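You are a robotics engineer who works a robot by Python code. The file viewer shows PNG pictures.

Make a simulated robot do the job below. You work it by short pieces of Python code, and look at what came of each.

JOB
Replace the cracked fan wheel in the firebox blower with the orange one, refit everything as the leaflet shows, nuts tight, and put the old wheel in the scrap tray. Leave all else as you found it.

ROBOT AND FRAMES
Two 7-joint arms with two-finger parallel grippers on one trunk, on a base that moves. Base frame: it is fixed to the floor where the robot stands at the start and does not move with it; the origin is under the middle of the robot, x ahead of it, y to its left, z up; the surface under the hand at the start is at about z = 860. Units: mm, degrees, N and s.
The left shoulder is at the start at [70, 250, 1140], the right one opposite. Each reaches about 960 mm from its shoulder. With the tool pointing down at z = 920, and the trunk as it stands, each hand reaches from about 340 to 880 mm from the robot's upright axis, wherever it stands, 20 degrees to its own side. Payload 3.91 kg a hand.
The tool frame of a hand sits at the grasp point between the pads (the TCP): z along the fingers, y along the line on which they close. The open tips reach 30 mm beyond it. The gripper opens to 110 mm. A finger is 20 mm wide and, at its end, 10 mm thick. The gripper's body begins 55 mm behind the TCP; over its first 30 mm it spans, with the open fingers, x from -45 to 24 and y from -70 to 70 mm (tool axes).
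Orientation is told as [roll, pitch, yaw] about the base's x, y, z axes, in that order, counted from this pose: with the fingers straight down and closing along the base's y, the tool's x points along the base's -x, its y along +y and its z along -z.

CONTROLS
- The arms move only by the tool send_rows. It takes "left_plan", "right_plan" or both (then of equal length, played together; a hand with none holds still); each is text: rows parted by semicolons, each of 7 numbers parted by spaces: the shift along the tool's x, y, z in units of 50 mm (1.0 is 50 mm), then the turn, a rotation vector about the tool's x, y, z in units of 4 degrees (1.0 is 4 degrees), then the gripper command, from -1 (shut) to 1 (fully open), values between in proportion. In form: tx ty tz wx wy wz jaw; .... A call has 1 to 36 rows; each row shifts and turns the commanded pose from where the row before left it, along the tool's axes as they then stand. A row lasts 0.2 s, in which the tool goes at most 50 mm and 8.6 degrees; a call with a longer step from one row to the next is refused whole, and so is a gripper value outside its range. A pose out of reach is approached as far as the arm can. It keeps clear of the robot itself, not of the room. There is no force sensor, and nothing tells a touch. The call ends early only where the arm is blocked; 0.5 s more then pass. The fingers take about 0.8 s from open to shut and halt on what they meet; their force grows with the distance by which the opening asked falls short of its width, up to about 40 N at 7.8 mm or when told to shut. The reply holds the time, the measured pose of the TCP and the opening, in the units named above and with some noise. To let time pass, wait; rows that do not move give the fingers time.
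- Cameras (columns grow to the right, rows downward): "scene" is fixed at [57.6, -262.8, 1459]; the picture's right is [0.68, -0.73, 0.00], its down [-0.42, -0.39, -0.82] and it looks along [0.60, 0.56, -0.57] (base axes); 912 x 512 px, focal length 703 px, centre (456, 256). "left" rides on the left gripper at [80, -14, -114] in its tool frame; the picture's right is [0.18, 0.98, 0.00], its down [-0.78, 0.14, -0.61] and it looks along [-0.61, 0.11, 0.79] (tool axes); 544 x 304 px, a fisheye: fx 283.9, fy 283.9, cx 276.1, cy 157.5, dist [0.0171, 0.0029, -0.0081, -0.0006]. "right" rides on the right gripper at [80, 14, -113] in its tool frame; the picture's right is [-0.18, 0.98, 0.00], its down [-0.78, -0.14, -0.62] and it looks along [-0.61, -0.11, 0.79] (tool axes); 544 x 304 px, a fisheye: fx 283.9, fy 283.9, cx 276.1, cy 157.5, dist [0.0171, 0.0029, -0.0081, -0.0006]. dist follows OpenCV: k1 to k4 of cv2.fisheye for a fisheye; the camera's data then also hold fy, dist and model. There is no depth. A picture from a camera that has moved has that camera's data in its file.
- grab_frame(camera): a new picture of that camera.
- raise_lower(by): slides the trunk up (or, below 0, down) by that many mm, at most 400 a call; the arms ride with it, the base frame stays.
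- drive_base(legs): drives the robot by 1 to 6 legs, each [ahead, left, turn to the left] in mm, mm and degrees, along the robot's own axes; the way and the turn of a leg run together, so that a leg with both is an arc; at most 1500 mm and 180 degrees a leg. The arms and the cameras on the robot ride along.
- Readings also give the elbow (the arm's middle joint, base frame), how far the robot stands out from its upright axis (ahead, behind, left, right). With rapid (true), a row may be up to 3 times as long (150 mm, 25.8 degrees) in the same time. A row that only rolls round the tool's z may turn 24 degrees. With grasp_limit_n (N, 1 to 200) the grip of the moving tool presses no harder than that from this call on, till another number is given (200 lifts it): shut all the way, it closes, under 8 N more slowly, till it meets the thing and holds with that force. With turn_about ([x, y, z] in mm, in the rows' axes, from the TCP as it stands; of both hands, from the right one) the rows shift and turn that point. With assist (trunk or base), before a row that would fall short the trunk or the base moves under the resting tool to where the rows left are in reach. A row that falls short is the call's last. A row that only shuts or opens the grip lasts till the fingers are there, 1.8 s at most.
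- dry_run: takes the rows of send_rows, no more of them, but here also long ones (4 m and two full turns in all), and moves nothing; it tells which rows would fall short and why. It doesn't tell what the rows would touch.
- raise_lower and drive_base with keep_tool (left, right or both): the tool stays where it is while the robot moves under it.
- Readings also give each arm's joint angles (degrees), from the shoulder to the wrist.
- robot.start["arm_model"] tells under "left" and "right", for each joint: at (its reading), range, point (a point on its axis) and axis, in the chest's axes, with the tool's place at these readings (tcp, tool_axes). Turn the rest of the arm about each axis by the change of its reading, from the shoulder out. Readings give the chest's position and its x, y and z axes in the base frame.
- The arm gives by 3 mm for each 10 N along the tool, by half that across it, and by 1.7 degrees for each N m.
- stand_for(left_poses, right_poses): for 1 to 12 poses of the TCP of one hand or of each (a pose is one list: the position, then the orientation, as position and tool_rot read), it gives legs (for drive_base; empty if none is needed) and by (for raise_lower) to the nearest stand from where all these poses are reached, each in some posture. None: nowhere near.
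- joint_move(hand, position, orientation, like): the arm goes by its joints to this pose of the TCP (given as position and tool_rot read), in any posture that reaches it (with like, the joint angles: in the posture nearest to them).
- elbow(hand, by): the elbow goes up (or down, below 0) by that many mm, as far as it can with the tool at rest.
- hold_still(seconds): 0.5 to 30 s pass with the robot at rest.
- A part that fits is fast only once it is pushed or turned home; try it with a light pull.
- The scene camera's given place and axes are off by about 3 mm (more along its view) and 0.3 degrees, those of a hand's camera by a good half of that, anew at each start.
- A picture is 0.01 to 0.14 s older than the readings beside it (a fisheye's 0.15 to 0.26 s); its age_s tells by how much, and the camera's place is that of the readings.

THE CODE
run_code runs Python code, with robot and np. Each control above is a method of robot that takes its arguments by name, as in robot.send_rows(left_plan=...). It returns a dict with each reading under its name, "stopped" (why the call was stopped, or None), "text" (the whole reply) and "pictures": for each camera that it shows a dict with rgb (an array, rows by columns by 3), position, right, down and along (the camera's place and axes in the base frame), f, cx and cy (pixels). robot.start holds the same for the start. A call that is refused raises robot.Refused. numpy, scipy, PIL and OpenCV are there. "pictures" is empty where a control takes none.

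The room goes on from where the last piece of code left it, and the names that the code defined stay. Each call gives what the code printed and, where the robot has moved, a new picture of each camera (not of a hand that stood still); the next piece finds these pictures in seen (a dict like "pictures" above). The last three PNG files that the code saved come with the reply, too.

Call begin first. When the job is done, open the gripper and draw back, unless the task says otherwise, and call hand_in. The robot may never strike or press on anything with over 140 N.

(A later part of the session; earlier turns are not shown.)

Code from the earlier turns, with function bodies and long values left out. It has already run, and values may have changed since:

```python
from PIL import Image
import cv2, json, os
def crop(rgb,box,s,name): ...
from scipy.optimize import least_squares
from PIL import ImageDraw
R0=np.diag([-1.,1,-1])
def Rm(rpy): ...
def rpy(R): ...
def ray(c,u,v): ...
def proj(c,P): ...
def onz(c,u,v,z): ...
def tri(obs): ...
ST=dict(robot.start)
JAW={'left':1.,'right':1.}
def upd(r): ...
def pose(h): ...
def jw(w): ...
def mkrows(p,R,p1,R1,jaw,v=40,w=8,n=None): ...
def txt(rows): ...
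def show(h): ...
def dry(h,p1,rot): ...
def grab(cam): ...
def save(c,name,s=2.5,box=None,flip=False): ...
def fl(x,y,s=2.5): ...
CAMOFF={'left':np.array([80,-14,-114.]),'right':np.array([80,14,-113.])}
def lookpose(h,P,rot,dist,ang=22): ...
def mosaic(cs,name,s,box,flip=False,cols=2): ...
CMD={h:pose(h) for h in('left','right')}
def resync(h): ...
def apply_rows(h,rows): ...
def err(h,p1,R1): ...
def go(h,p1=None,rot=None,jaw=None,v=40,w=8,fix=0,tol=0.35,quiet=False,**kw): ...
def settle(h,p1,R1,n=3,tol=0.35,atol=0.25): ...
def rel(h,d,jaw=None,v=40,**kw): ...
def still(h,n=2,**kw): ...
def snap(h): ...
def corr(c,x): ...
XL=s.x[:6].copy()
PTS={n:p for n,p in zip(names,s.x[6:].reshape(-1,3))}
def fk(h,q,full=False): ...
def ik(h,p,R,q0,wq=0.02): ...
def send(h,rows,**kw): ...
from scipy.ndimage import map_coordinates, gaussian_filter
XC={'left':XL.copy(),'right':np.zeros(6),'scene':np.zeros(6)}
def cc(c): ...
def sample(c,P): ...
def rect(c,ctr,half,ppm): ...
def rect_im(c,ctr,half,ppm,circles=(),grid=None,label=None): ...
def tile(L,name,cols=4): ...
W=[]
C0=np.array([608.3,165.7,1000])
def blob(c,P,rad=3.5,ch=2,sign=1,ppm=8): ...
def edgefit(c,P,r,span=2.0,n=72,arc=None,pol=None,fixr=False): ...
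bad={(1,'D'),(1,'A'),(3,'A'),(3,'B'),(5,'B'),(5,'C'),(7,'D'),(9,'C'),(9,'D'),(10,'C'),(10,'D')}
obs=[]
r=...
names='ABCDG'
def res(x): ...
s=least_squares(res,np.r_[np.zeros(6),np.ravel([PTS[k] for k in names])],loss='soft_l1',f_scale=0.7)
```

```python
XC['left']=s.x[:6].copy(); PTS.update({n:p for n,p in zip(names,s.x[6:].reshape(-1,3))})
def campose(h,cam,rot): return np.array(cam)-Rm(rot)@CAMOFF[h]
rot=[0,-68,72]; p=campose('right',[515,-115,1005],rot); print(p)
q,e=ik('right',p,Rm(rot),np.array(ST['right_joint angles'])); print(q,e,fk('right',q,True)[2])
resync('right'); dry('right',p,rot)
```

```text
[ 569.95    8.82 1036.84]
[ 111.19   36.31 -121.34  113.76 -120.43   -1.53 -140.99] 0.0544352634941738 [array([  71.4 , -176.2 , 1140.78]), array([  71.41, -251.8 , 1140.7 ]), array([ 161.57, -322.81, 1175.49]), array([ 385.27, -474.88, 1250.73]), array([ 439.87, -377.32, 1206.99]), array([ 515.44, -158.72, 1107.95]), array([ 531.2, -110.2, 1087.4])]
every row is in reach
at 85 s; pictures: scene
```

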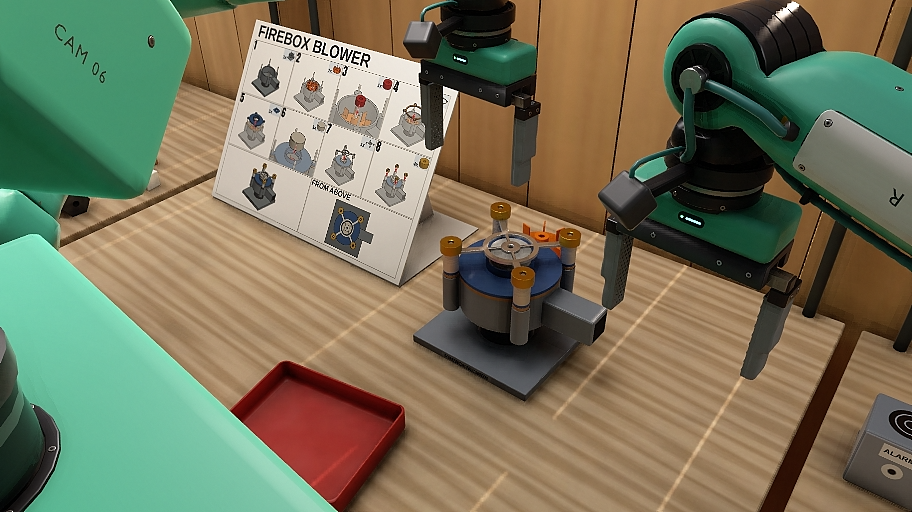

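```python
rot=[0,-60,72]; p=campose('right',[513,-120,1005],rot); print(p)
go('right',[520,-60,1060],rot); go('right',p,rot)
Rv=snap('right'); save(Rv,'a.png',5,(170,0,420,200),flip=True)
```

```text
[ 568.92    6.79 1017.78]
OFF [ 2.4  1.2 -1.9] [ 1.8  -1.73  3.87]
time: 88.4
left_position: [562.2, 180.8, 1148.5]
left_tool_rot: [-0.1, 0.2, 0.0]
left_gripper_width: 110.1
left_joint angles: [117.0, 39.4, -96.5, 99.0, 112.3, -97.3, 59.8]
left_elbow: [358.9, 488.2, 1286.1]
right_position: [517.6, -61.2, 1061.9]
right_tool_rot: [1.9, -57.7, 66.5]
right_gripper_width: 110.0
right_joint angles: [106.0, 52.3, -104.3, 125.8, -89.4, 25.5, -171.5]
right_elbow: [322.1, -552.8, 1210.4]
right hand out of reach, approached as far as the arm can: row 12 (row 12: joint 7 at its end (1 is at the shoulder); short by 3.0 mm and 5.0 degrees)
right joints allow a turn about the tool's z of: [360.0, 0.0]
trunk travel left (down, up): [-577.0, 363.0]
robot x, y, heading: [0.7, -2.7, -0.2]
stands out: [616.0, 290.0, 563.0, 630.0]
chest position: [4.4, -1.2, 1140.7]
chest axes: [[1.0, 0.0, -0.0037], [0.0, 1.0, 0.0001], [0.0037, -0.0001, 1.0]]
right [517.6, -61.2, 1061.9] [1.9, -57.7, 66.5] w 110.0 J [106.0, 52.3, -104.3, 125.8, -89.4, 25.5, -171.5] t 88.4
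OFF [ 23.22  30.29 -20.22] [ 0.77 -0.81  2.04]
time: 89.3
left_position: [561.6, 181.5, 1147.5]
left_tool_rot: [-0.1, 0.1, 0.0]
left_gripper_width: 110.1
left_joint angles: [116.9, 39.5, -96.6, 99.2, 112.2, -97.1, 59.9]
left_elbow: [357.2, 488.1, 1284.7]
right_position: [545.7, -23.5, 1038.0]
right_tool_rot: [1.0, -59.0, 69.1]
right_gripper_width: 110.0
right_joint angles: [108.9, 43.7, -113.4, 119.6, -89.2, 15.8, -172.5]
right_elbow: [357.0, -514.0, 1232.5]
right hand out of reach, approached as far as the arm can: row 2 (row 2: joint 7 at its end (1 is at the shoulder); short by 12.0 mm and 1.0 degrees)
right joints allow a turn about the tool's z of: [360.0, 0.0]
trunk travel left (down, up): [-577.0, 363.0]
robot x, y, heading: [0.7, -2.7, -0.2]
stands out: [618.0, 290.0, 564.0, 593.0]
chest position: [4.0, 0.1, 1141.5]
chest axes: [[1.0, -0.0002, -0.0035], [0.0002, 1.0, 0.0], [0.0035, 0.0, 1.0]]
right [545.7, -23.5, 1038.0] [1.0, -59.0, 69.1] w 110.0 J [108.9, 43.7, -113.4, 119.6, -89.2, 15.8, -172.5] t 89.3
at 90 s; pictures: scene, right, a.png
```

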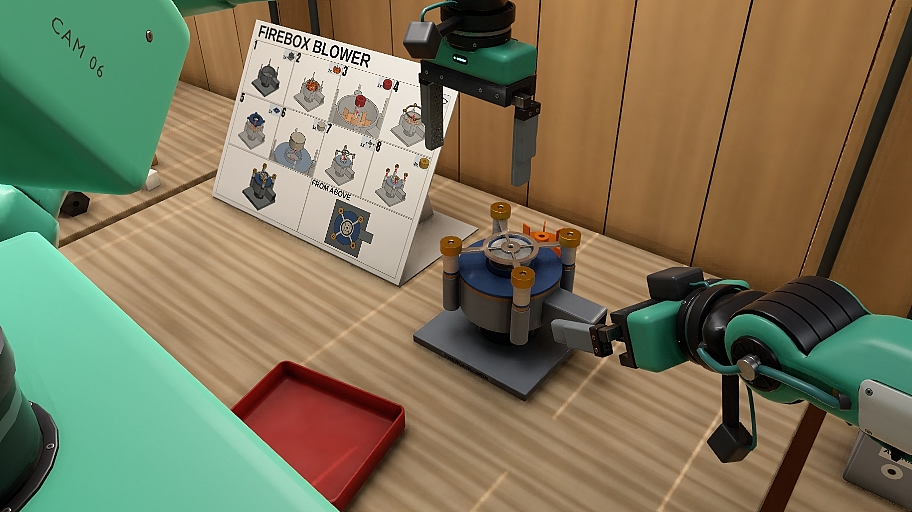

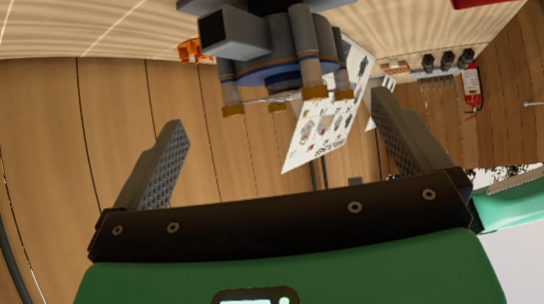

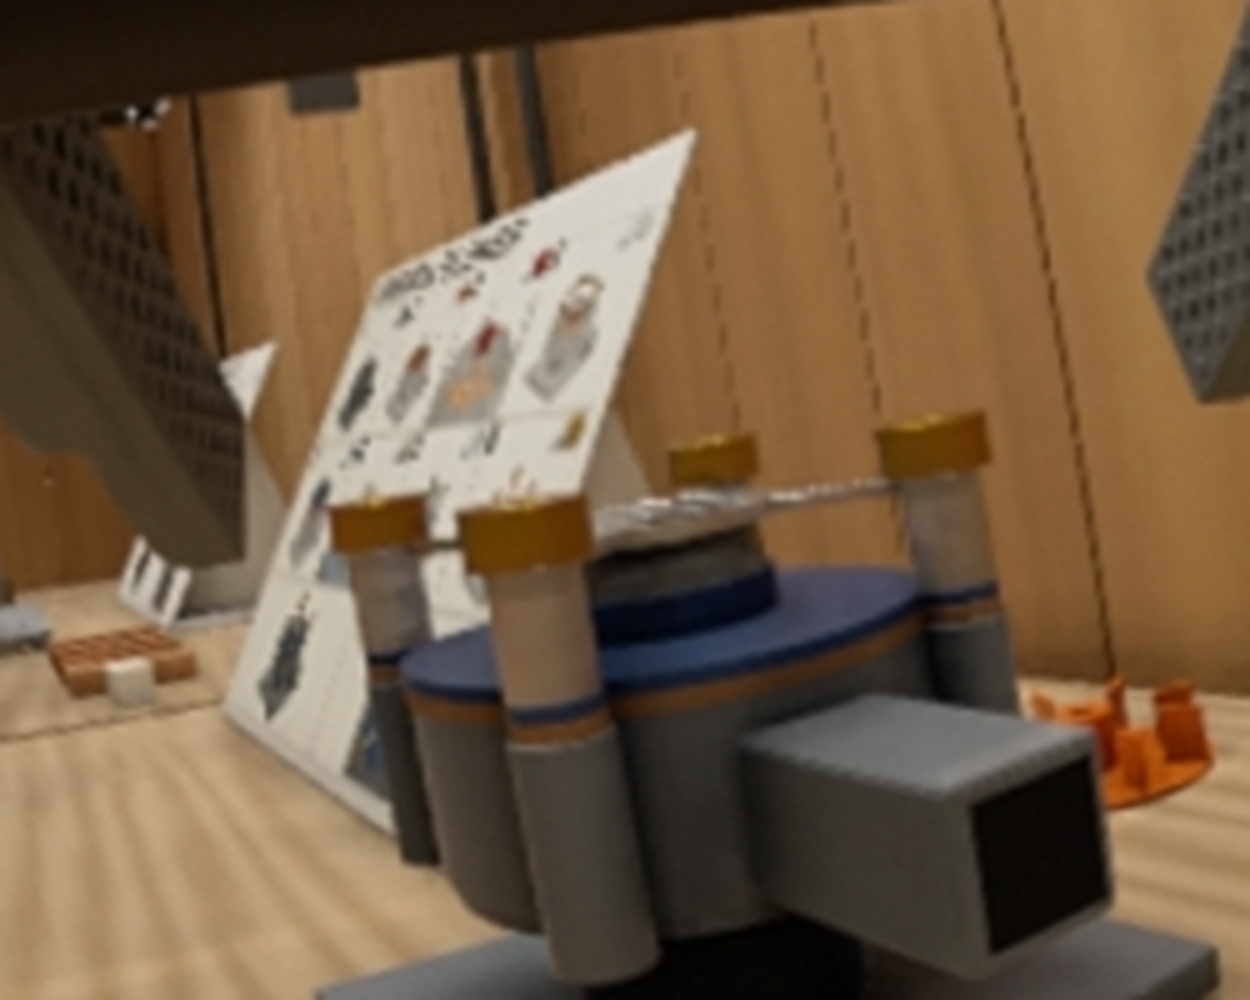

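```python
def side_im(c,ctr,hw,z0,z1,ppm,step=5,label=None):
    d=np.array(ctr[:2])-np.array(c['position'][:2]); d/=np.linalg.norm(d); rt=np.array([d[1],-d[0]])
    g=(np.arange(int(2*hw*ppm))+.5)/ppm-hw; z=z1-(np.arange(int((z1-z0)*ppm))+.5)/ppm
    P=np.stack([ctr[0]+rt[0]*g[None,:]+0*z[:,None],ctr[1]+rt[1]*g[None,:]+0*z[:,None],z[:,None]+0*g[None,:]],-1)
    im=Image.fromarray(np.clip(sample(c,P),0,255).astype(np.uint8)); dr=ImageDraw.Draw(im)
    for zz in np.arange(np.ceil(z0/step)*step,z1,step):
        y=(z1-zz)*ppm; dr.text((2,y-5),'%d'%zz,fill=(0,255,255))
        for gg in np.arange(-(hw//10)*10,hw,10): dr.line([(gg+hw)*ppm-3,y,(gg+hw)*ppm+3,y],fill=(0,255,255) if gg else (255,0,255))
    if label: dr.text((40,2),label,fill=(255,255,255))
    return im
print(Rv['position'])
sc0=snap('scene')
tile([side_im(cc(Rv),PTS['A'],25,905,1020,7),side_im(cc(Rv),PTS['D'],25,905,1020,7),side_im(cc(Rv),PTS['G'],45,905,1020,7)],'a.png',3)
o=[(k,u,v) for k,u,v in [('A',523,273),('B',451,243),('C',501,207),('D',570,234)]]
for k in 'ABCD':
    P,q=blob(sc0,PTS[k]+[0,0,0],rad=6); print(k,proj(sc0,PTS[k]),proj(sc0,P))
tile([side_im(cc(sc0),PTS[k],25,905,1020,7) for k in 'ABD'],'b.png',3)
```

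```text
[ 484.4 -149.7 1028.6]
A [522.15 268.78] [516.48 264.92]
B [450.73 237.79] [452.14 233.97]
C [500.15 203.7 ] [501.34 205.53]
D [569.13 230.22] [571.34 232.78]
at 90 s; pictures: scene, a.png, b.png
```

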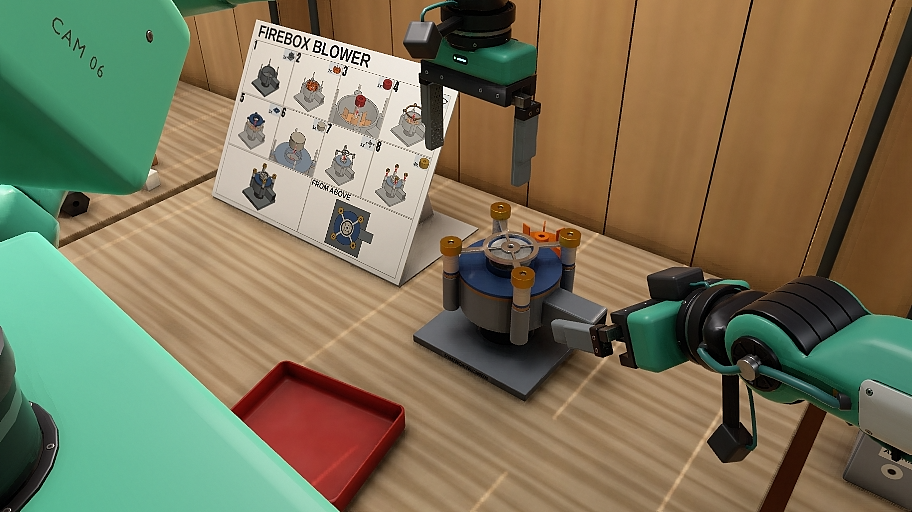

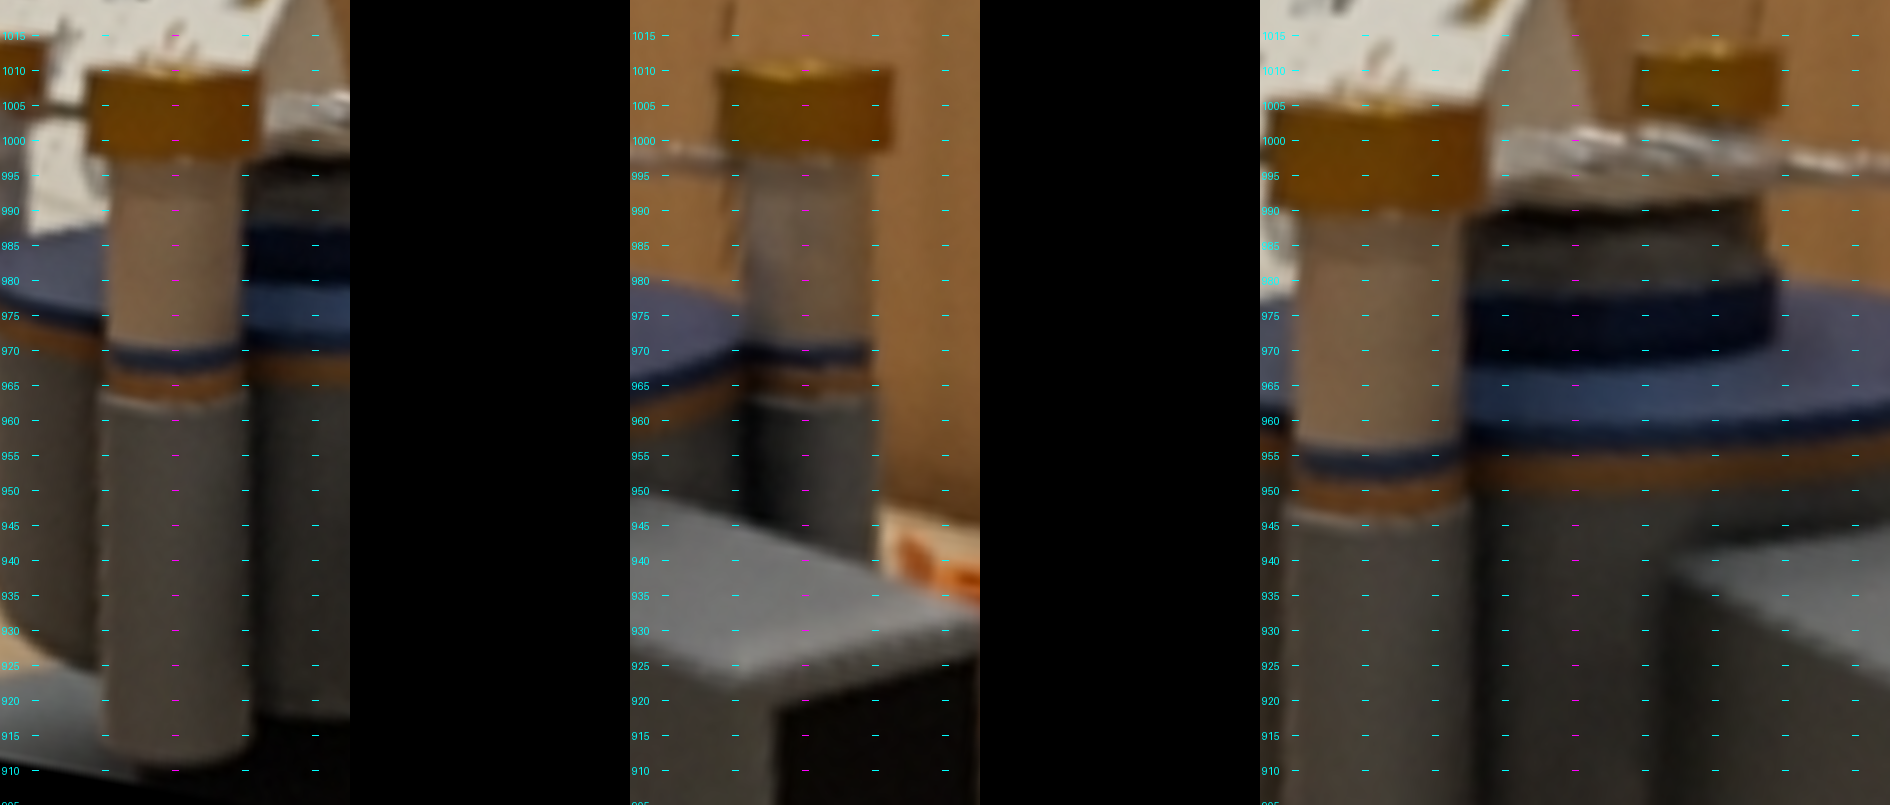

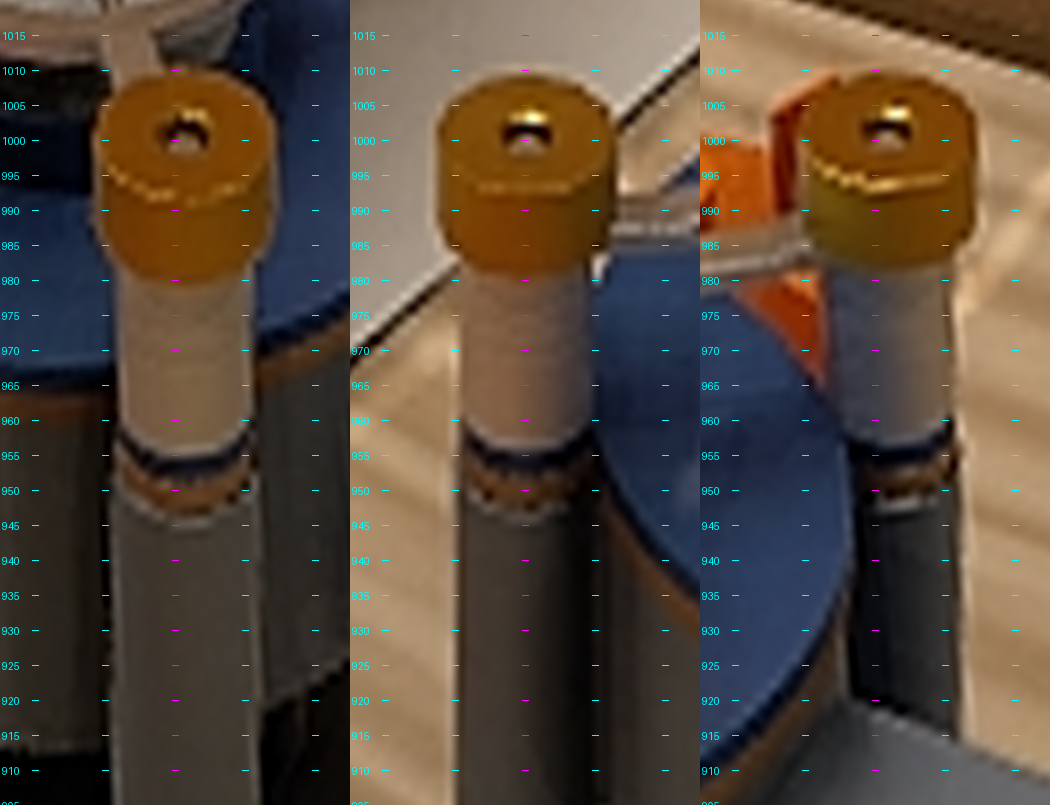

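```python
def turn(h,deg,dz=0,jaw=None,step=22,**kw):
    "turn about the vertical by deg (counter-clockwise from above), rising dz"
    n=int(np.ceil(abs(deg)/step)); j=JAW[h] if jaw is None else jaw
    if dz==0: return send(h,[[0,0,0,0,0,-deg/n/4,j]]*n,**kw)
    n=int(np.ceil(abs(deg)/8.4)); return send(h,[[0,0,-dz/n/50,0,0,-deg/n/4,j]]*n,**kw)
A=PTS['A']
go('left',[A[0],A[1],1060],[0,0,0],jaw=jw(44),fix=3)
c1=snap('left'); r1=snap('right')
go('left',[A[0],A[1],1042],[0,0,0],fix=3); print(CMD['left'][0])
c2=snap('left'); r2=snap('right')
tile([rect_im(cc(c),[A[0],A[1],1008],40,8,[(A[0],A[1],12.7)],grid=10) for c in(c1,c2)],'a.png')
side_im(cc(r2),A,50,980,1060,8).save('b.png')
```

```text
left [563.8, 110.9, 1058.1] [-0.1, -0.2, 0.1] w 44.0 J [109.9, 32.2, -99.3, 101.4, 106.3, -87.9, 67.6] t 93.5
left [563.2, 111.6, 1041.1] [0.4, 0.3, -0.2] w 44.0 J [108.4, 32.2, -99.9, 101.8, 105.2, -87.2, 67.9] t 96.7
[ 562.12  110.4  1040.92]
at 98 s; pictures: scene, left, a.png, b.png
```

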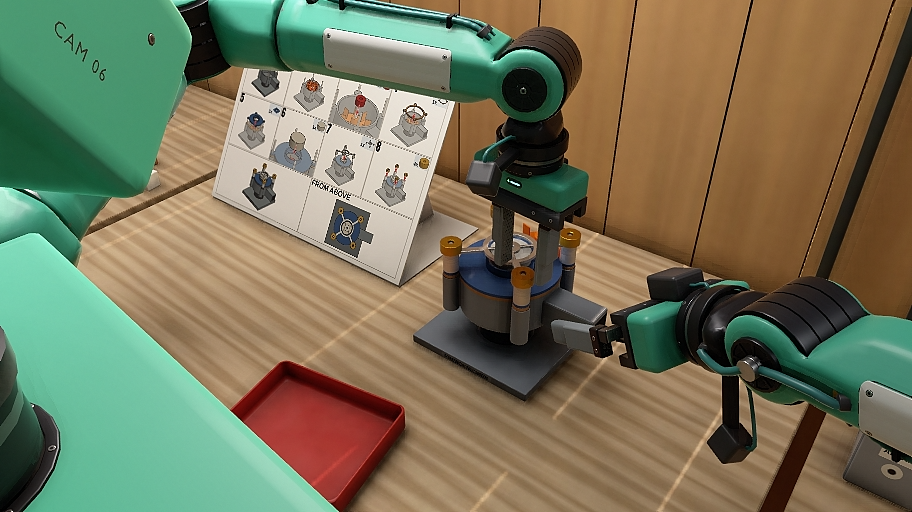

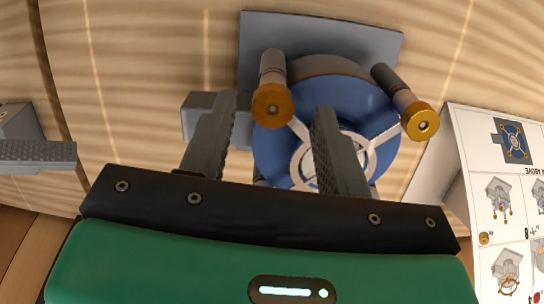

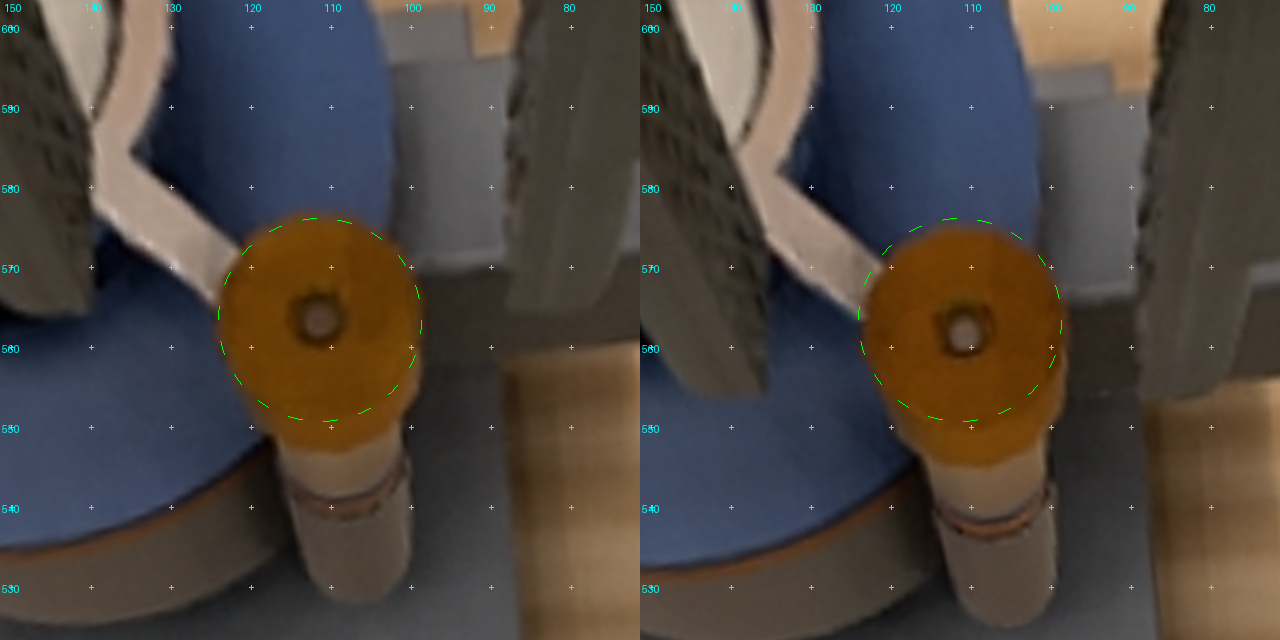

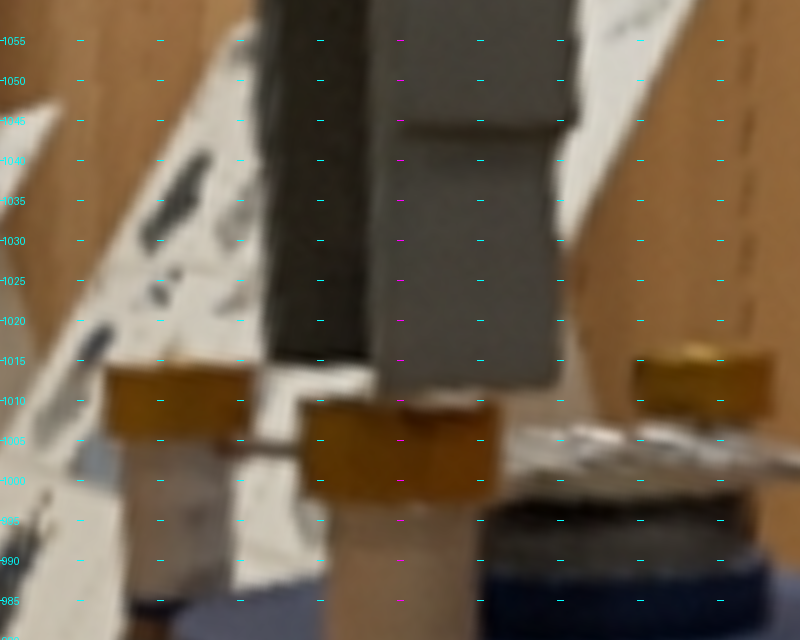

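```python
def yaw(h='left'): 
    y=rpy(CMD[h][1])[2]; return y-360 if y>125 else y
def goyaw(y,h='left'):
    d=y-yaw(h)
    if abs(d)>0.01: return turn(h,d)
def grip(h,w,**kw):
    r=send(h,[[0]*6+[jw(w)]],**kw); return r
go('left',[A[0]-0.5,A[1]-0.5,1043],[0,0,0])
goyaw(-215); show('left')
go('left',[A[0]-0.5,A[1]-0.5,1029],None,v=5)
c1=snap('left'); r1=snap('right'); show('left')
grip('left',0); still('left'); show('left')
c2=snap('left')
turn('left',66); show('left')
c3=snap('left'); r3=snap('right'); s3=snap('scene')
tile([rect_im(cc(c),[A[0],A[1],1008],30,8,[(A[0],A[1],12.7)],grid=10) for c in(c1,c2,c3)],'a.png')
tile([side_im(cc(c),A,40,980,1040,8) for c in (r1,r3)],'b.png')
```

```text
left [563.2, 112.6, 1043.3] [0.4, 0.2, -0.2] w 44.0 J [108.5, 32.2, -99.8, 101.8, 105.3, -87.4, 67.8] t 98.9
left [563.3, 112.2, 1042.9] [0.1, -0.2, 145.1] w 44.0 J [98.9, 32.8, -87.1, 101.8, 98.9, -95.9, -145.3] t 101.4
left [563.5, 112.4, 1030.4] [0.2, -0.2, 145.4] w 44.0 J [97.7, 33.0, -87.6, 102.2, 97.8, -95.0, -145.0] t 102.4
left [563.3, 112.3, 1030.5] [0.2, -0.2, 145.4] w 44.0 J [97.7, 33.0, -87.6, 102.2, 97.8, -95.1, -144.9] t 103.4
left [563.7, 111.9, 1029.7] [0.2, -0.2, 145.2] w 24.1 J [97.6, 33.0, -87.5, 102.2, 97.9, -95.0, -145.0] t 104.5
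left [562.4, 111.4, 1030.1] [0.3, -0.1, -149.0] w 24.1 J [99.4, 33.1, -90.5, 102.6, 98.6, -92.4, -79.3] t 106.1
at 108 s; pictures: scene, left, a.png, b.png
```

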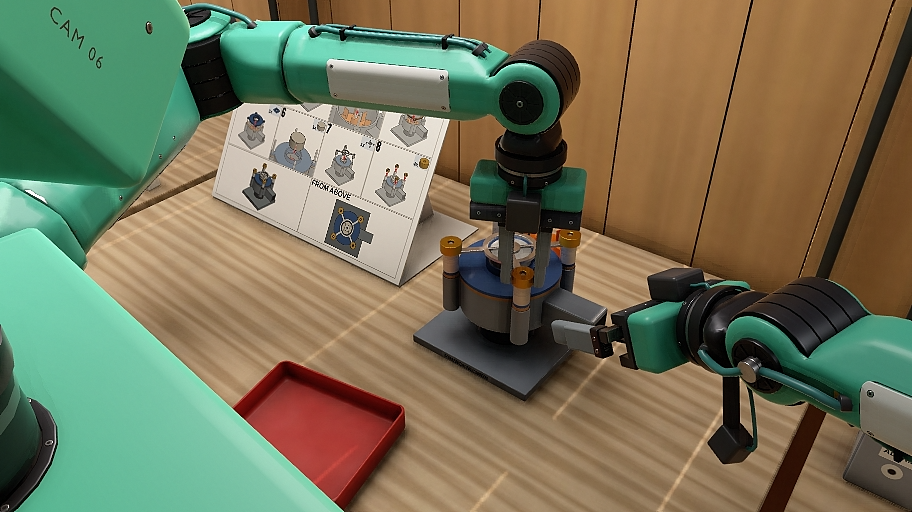

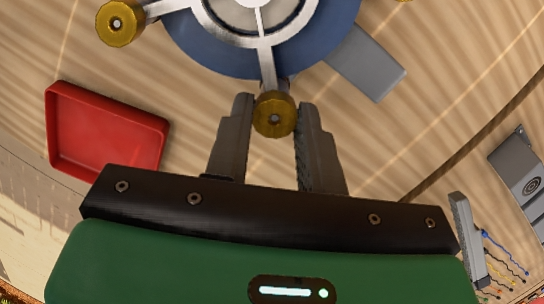

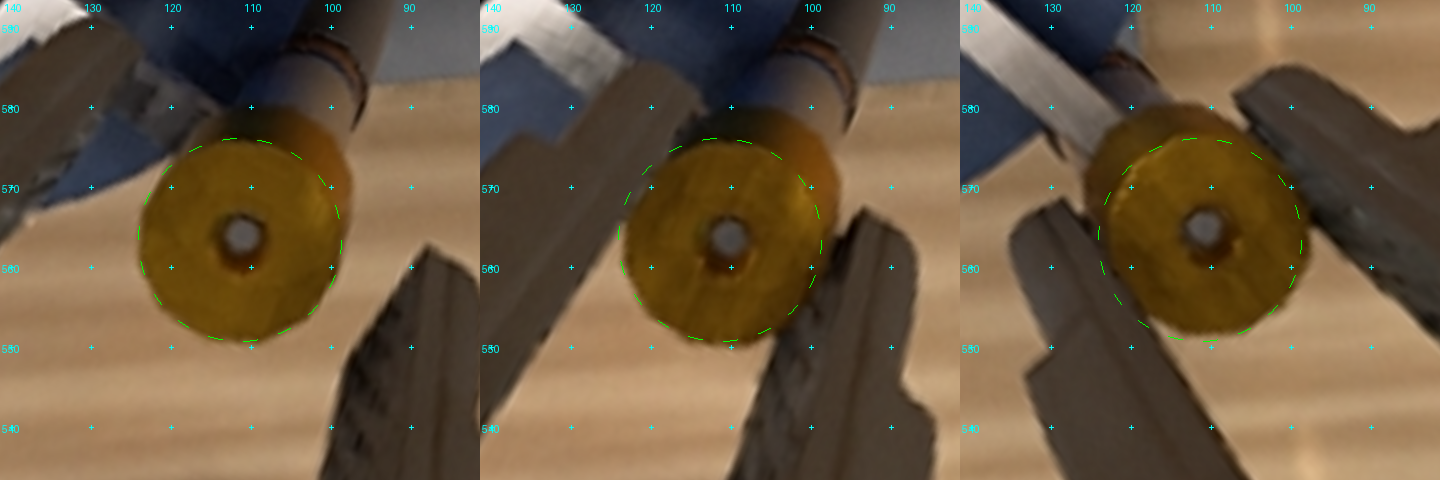

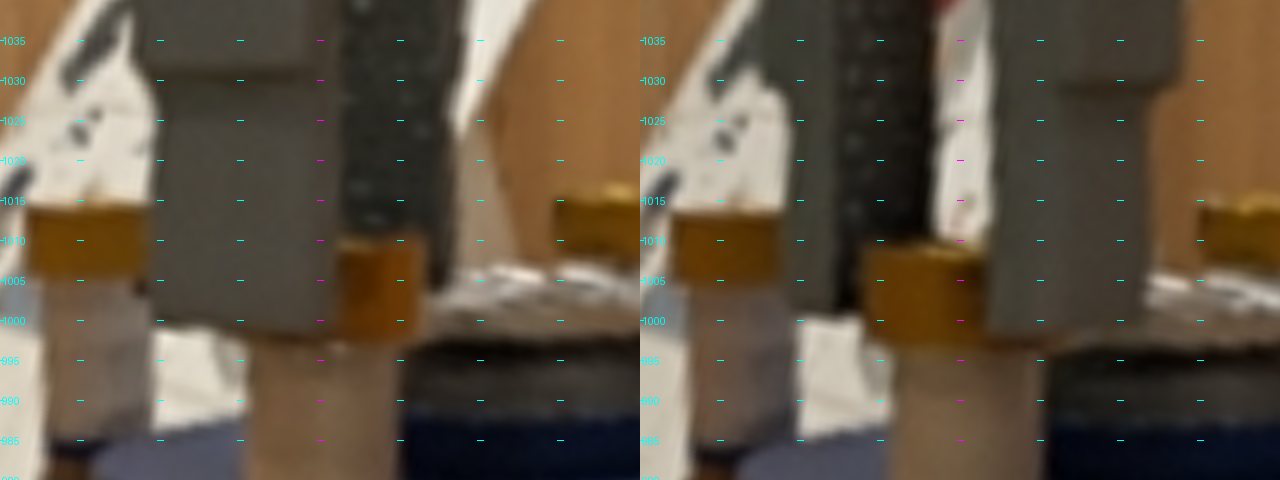

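```python
def j7(h='left'): return ST[h+'_joint angles'][6]
def pulltest(dz=4):
    z0=ST['left_position'][2]; rel('left',[0,0,dz],v=2,quiet=True); still('left'); z1=ST['left_position'][2]
    return z1-z0
turn('left',160-j7()); show('left')
print('pull',pulltest()); show('left'); rel('left',[0,0,-4],v=2)
grip('left',40); r1=snap('right')
turn('left',-160-j7()); show('left'); c1=snap('left')
grip('left',0); show('left'); turn('left',160-j7()); show('left')
print('pull',pulltest()); show('left'); r2=snap('right'); rel('left',[0,0,-4],v=2); c2=snap('left')
tile([rect_im(cc(c),[A[0],A[1],1008],30,8,[(A[0],A[1],12.7)],grid=10) for c in(c1,c2)],'a.png')
tile([side_im(cc(c),A,40,980,1040,8) for c in (r1,r2)],'b.png')
```

```text
left [563.2, 112.4, 1029.8] [0.0, 0.0, 90.5] w 24.1 J [111.7, 31.5, -105.7, 102.3, 107.0, -82.4, 157.6] t 110.2
pull 0.0
left [563.2, 112.4, 1029.8] [0.0, 0.0, 90.4] w 24.1 J [111.7, 31.6, -105.6, 102.4, 107.0, -82.5, 157.7] t 111.2
left [563.2, 112.4, 1029.8] [0.0, 0.0, 90.4] w 24.1 J [112.2, 31.4, -106.4, 102.4, 107.4, -81.9, 157.5] t 112.2
left [563.9, 112.3, 1029.0] [0.2, -0.4, 132.6] w 40.3 J [97.6, 32.9, -87.5, 102.1, 97.7, -95.3, -157.8] t 116.9
left [563.8, 112.1, 1030.1] [0.2, 0.1, 132.5] w 24.9 J [97.5, 33.1, -87.4, 102.4, 97.6, -94.9, -157.6] t 117.9
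left [563.6, 111.2, 1030.2] [0.0, 0.0, 90.4] w 24.9 J [111.3, 31.6, -105.3, 102.4, 106.7, -82.6, 157.8] t 121.5
pull 0.0
left [563.6, 111.2, 1030.2] [0.0, 0.0, 90.4] w 24.9 J [111.3, 31.7, -105.3, 102.5, 106.7, -82.6, 157.9] t 122.5
left [563.6, 111.2, 1030.2] [0.0, 0.0, 90.4] w 24.9 J [111.8, 31.5, -106.0, 102.4, 107.0, -82.1, 157.6] t 123.7
at 124 s; pictures: scene, left, a.png, b.png
```

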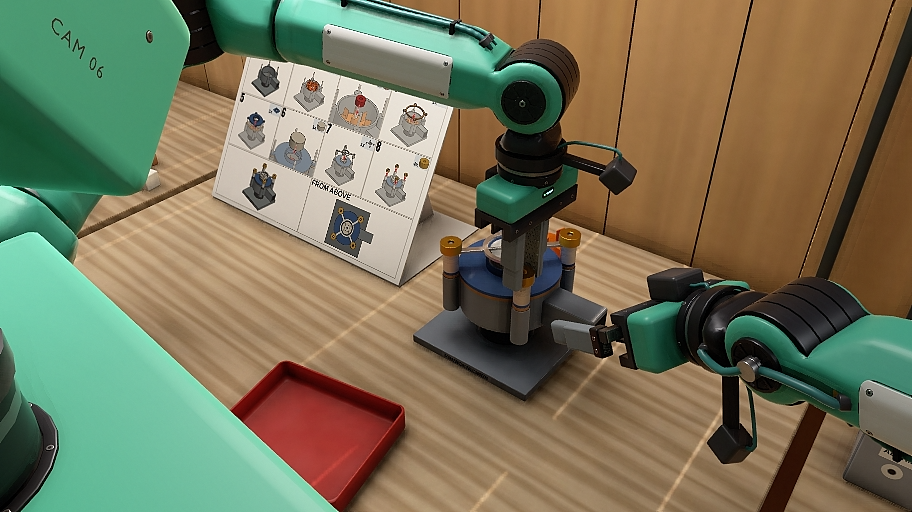

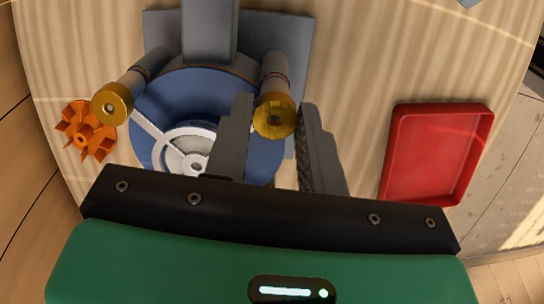

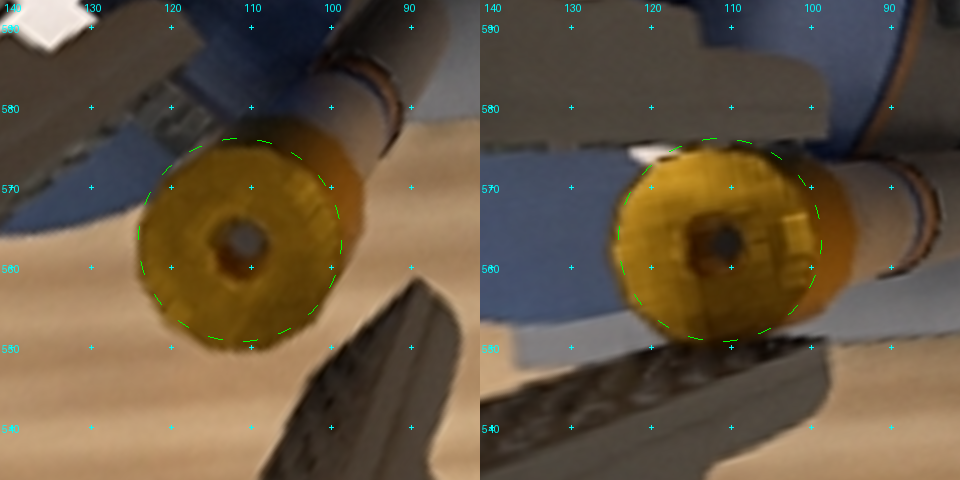

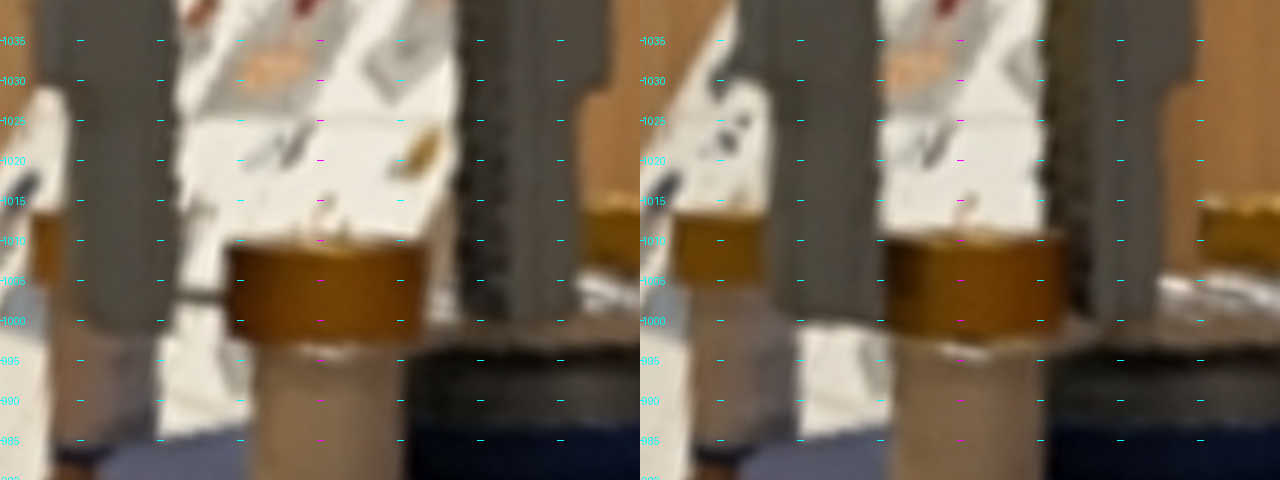

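```python
def unscrew(n,rise=0.85,openw=40,sgn=1,lim=163):
    for i in range(n):
        grip('left',openw)
        rel('left',[0,0,rise],quiet=True)
        r=turn('left',-sgn*lim-j7())
        if r.get('stopped'): return 'stopped'
        grip('left',0); w0=ST['left_gripper_width']; p0=ST['left_position']
        r=turn('left',sgn*lim-j7())
        if r.get('stopped'): return 'stopped'
        p1=ST['left_position']; d=pulltest()
        print(i,'w',w0,ST['left_gripper_width'],p0,p1,'pull %.1f'%d,'t',ST['time'])
        if d>1.5: return 'free'
        rel('left',[0,0,-4],v=4,quiet=True)
    return 'on'
print(unscrew(4)); c2=snap('left'); r2=snap('right')
tile([rect_im(cc(c2),[A[0],A[1],1012],30,8,[(A[0],A[1],12.7)],grid=10),side_im(cc(r2),A,40,980,1040,8)],'a.png')
```

```text
0 w 24.6 24.6 [564.2, 111.3, 1031.7] [562.9, 111.4, 1029.8] pull 0.0 t 133.8
1 w 24.4 24.2 [562.5, 112.5, 1031.2] [564.3, 110.1, 1032.6] pull 0.0 t 143.8
2 w 24.2 24.1 [563.6, 111.2, 1032.2] [564.1, 111.9, 1032.7] pull 3.7 t 154.4
free
at 155 s; pictures: scene, left, a.png
```

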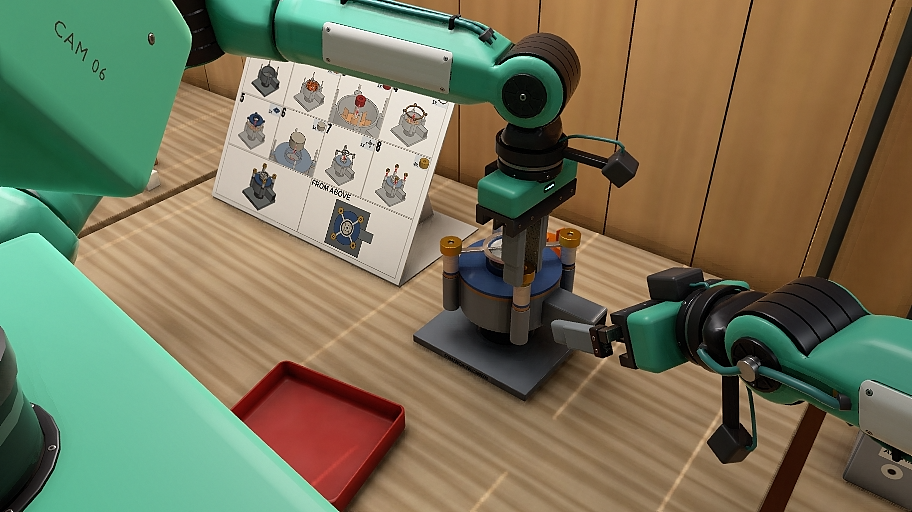

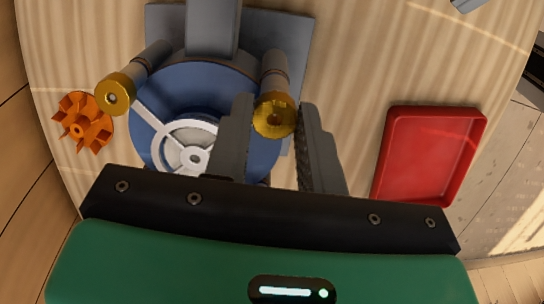

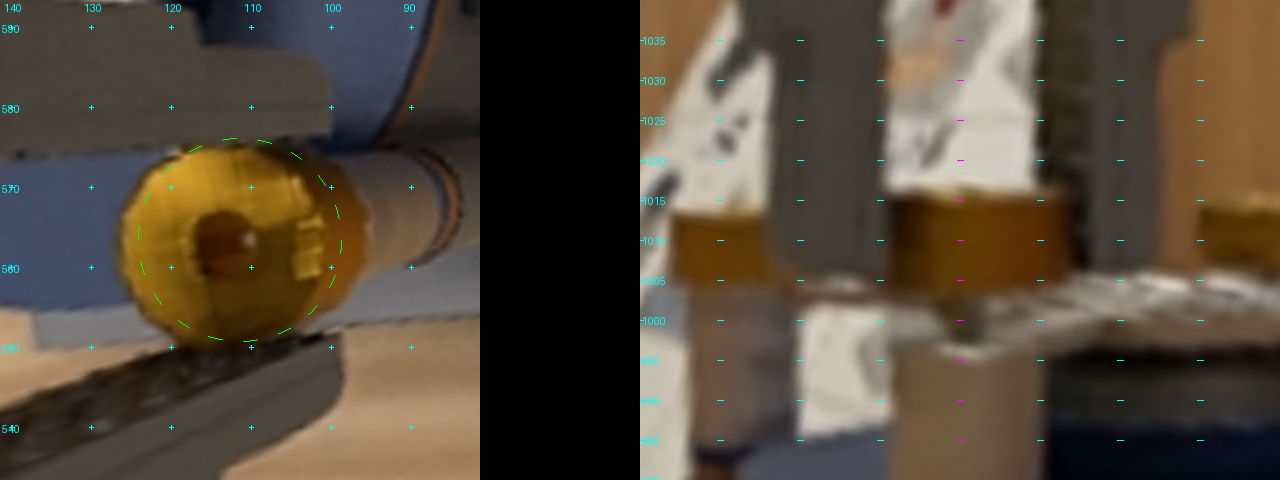

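```python
rel('left',[0,0,12],v=4); rel('left',[0,0,25],v=12)
r2=snap('right'); goyaw(0); c2=snap('left'); show('left')
def intool(c,P):
    p,R=c['tcp']; return R.T@(np.array(P)-p)
def toolcam(c):
    "the corrected camera expressed in a level frame at the TCP: x=-tool x, y=tool y, z=-tool z"
    k=cc(c); p,R=c['tcp']; M=R0@R.T; o=dict(k)
    o['position']=M@(k['position']-p)
    for a in('right','down','along'): o[a]=M@k[a]
    return o
NUTREF=c2
tile([rect_im(toolcam(c2),[0,0,-21.7],30,8,[(0,0,12.7),(0,0,4)],grid=10),side_im(cc(r2),A,40,980,1060,8)],'a.png')
go('left',[466,140,1075],[0,0,0]); go('left',[466,140,915],[0,0,0]); c3=snap('left')
```

```text
left [564.3, 111.9, 1047.7] [0.2, 0.0, 92.8] w 24.1 J [112.4, 31.7, -104.1, 101.6, 108.1, -84.5, 159.6] t 156.5
left [563.1, 111.1, 1073.6] [0.2, 0.0, 92.8] w 24.1 J [113.9, 31.6, -102.6, 100.7, 109.9, -86.7, 159.2] t 157.5
left [563.1, 112.3, 1073.2] [0.2, 0.2, 0.2] w 24.1 J [108.1, 32.3, -95.0, 100.5, 105.7, -92.0, 68.0] t 159.9
left [465.8, 142.9, 1075.5] [0.1, 0.1, 0.3] w 24.1 J [110.8, 41.5, -93.3, 119.0, 108.6, -91.7, 77.6] t 161.0
left [464.8, 141.2, 916.7] [0.1, 0.2, 0.2] w 24.1 J [97.3, 41.0, -103.6, 122.5, 89.8, -79.7, 81.1] t 162.3
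at 163 s; pictures: scene, left, a.png
```

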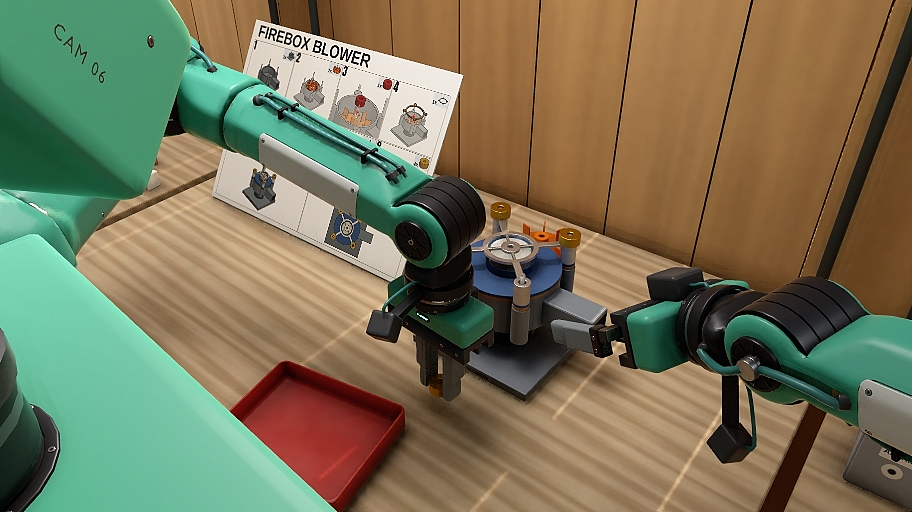

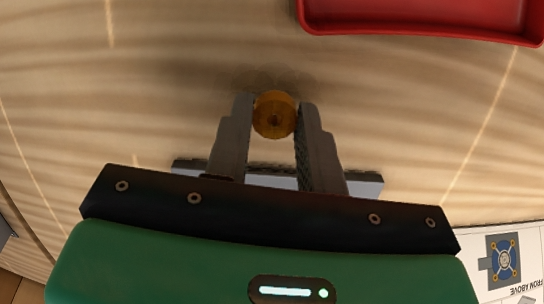

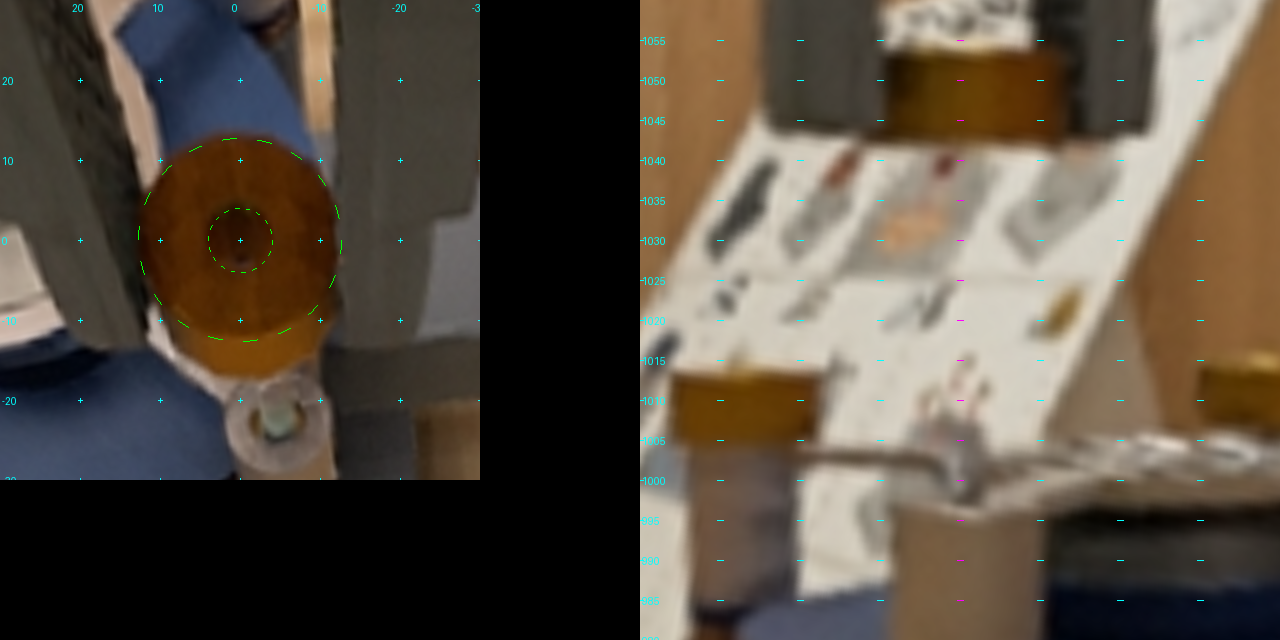

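```python
def descend(zmin,step=1.5,lag=3.2,h='left',verbose=True):
    "lower until the measured height stops following; returns (touched, z)"
    log=[(CMD[h][0][2],ST[h+'_position'][2])]
    while CMD[h][0][2]-step>=zmin-1e-6:
        r=rel(h,[0,0,-step],quiet=True); still(h,1)
        log.append((CMD[h][0][2],ST[h+'_position'][2]))
        offs=[m-c for c,m in log]
        if r.get('stopped') or offs[-1]-np.median(offs[:max(1,len(offs)-2)])>lag:
            if verbose: print('touch',np.round(log,1).tolist())
            return True,log[-1][1]
    if verbose: print('no touch',np.round(log,1).tolist())
    return False,log[-1][1]
go('left',[466,140,902],[0,0,0],v=8)
t,z=descend(882); show('left')
PARK={}
if t:
    rel('left',[0,0,2.5]); PARK['A']=pose('left')[0]; grip('left',44); c3=snap('left'); rel('left',[0,0,40],v=20); c4=snap('left')
    tile([rect_im(cc(c),[466,140,z-20],30,8,grid=10) for c in(c3,c4)],'a.png')
```

```text
left [467.1, 140.5, 904.8] [0.1, 0.1, 0.2] w 24.1 J [96.0, 40.6, -104.2, 122.0, 88.2, -79.0, 81.2] t 163.5
touch [[902.0, 904.8], [900.5, 902.6], [899.0, 900.5], [897.5, 898.5], [896.0, 897.4], [894.5, 896.4], [893.0, 896.1], [891.5, 893.4], [890.0, 891.7], [888.5, 891.7], [887.0, 891.7], [885.5, 891.7]]
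left [465.7, 141.9, 891.7] [0.1, 0.0, 0.2] w 24.1 J [94.5, 40.6, -104.8, 121.6, 86.4, -78.1, 81.2] t 171.9
left [465.8, 141.9, 891.7] [0.1, 0.2, 0.2] w 24.1 J [94.5, 40.6, -104.8, 121.5, 86.6, -78.1, 81.0] t 172.4
left [466.7, 140.9, 927.6] [0.0, 0.2, 0.2] w 44.2 J [98.5, 41.0, -103.0, 122.3, 91.5, -80.3, 80.6] t 174.8
at 175 s; pictures: scene, left, a.png
```

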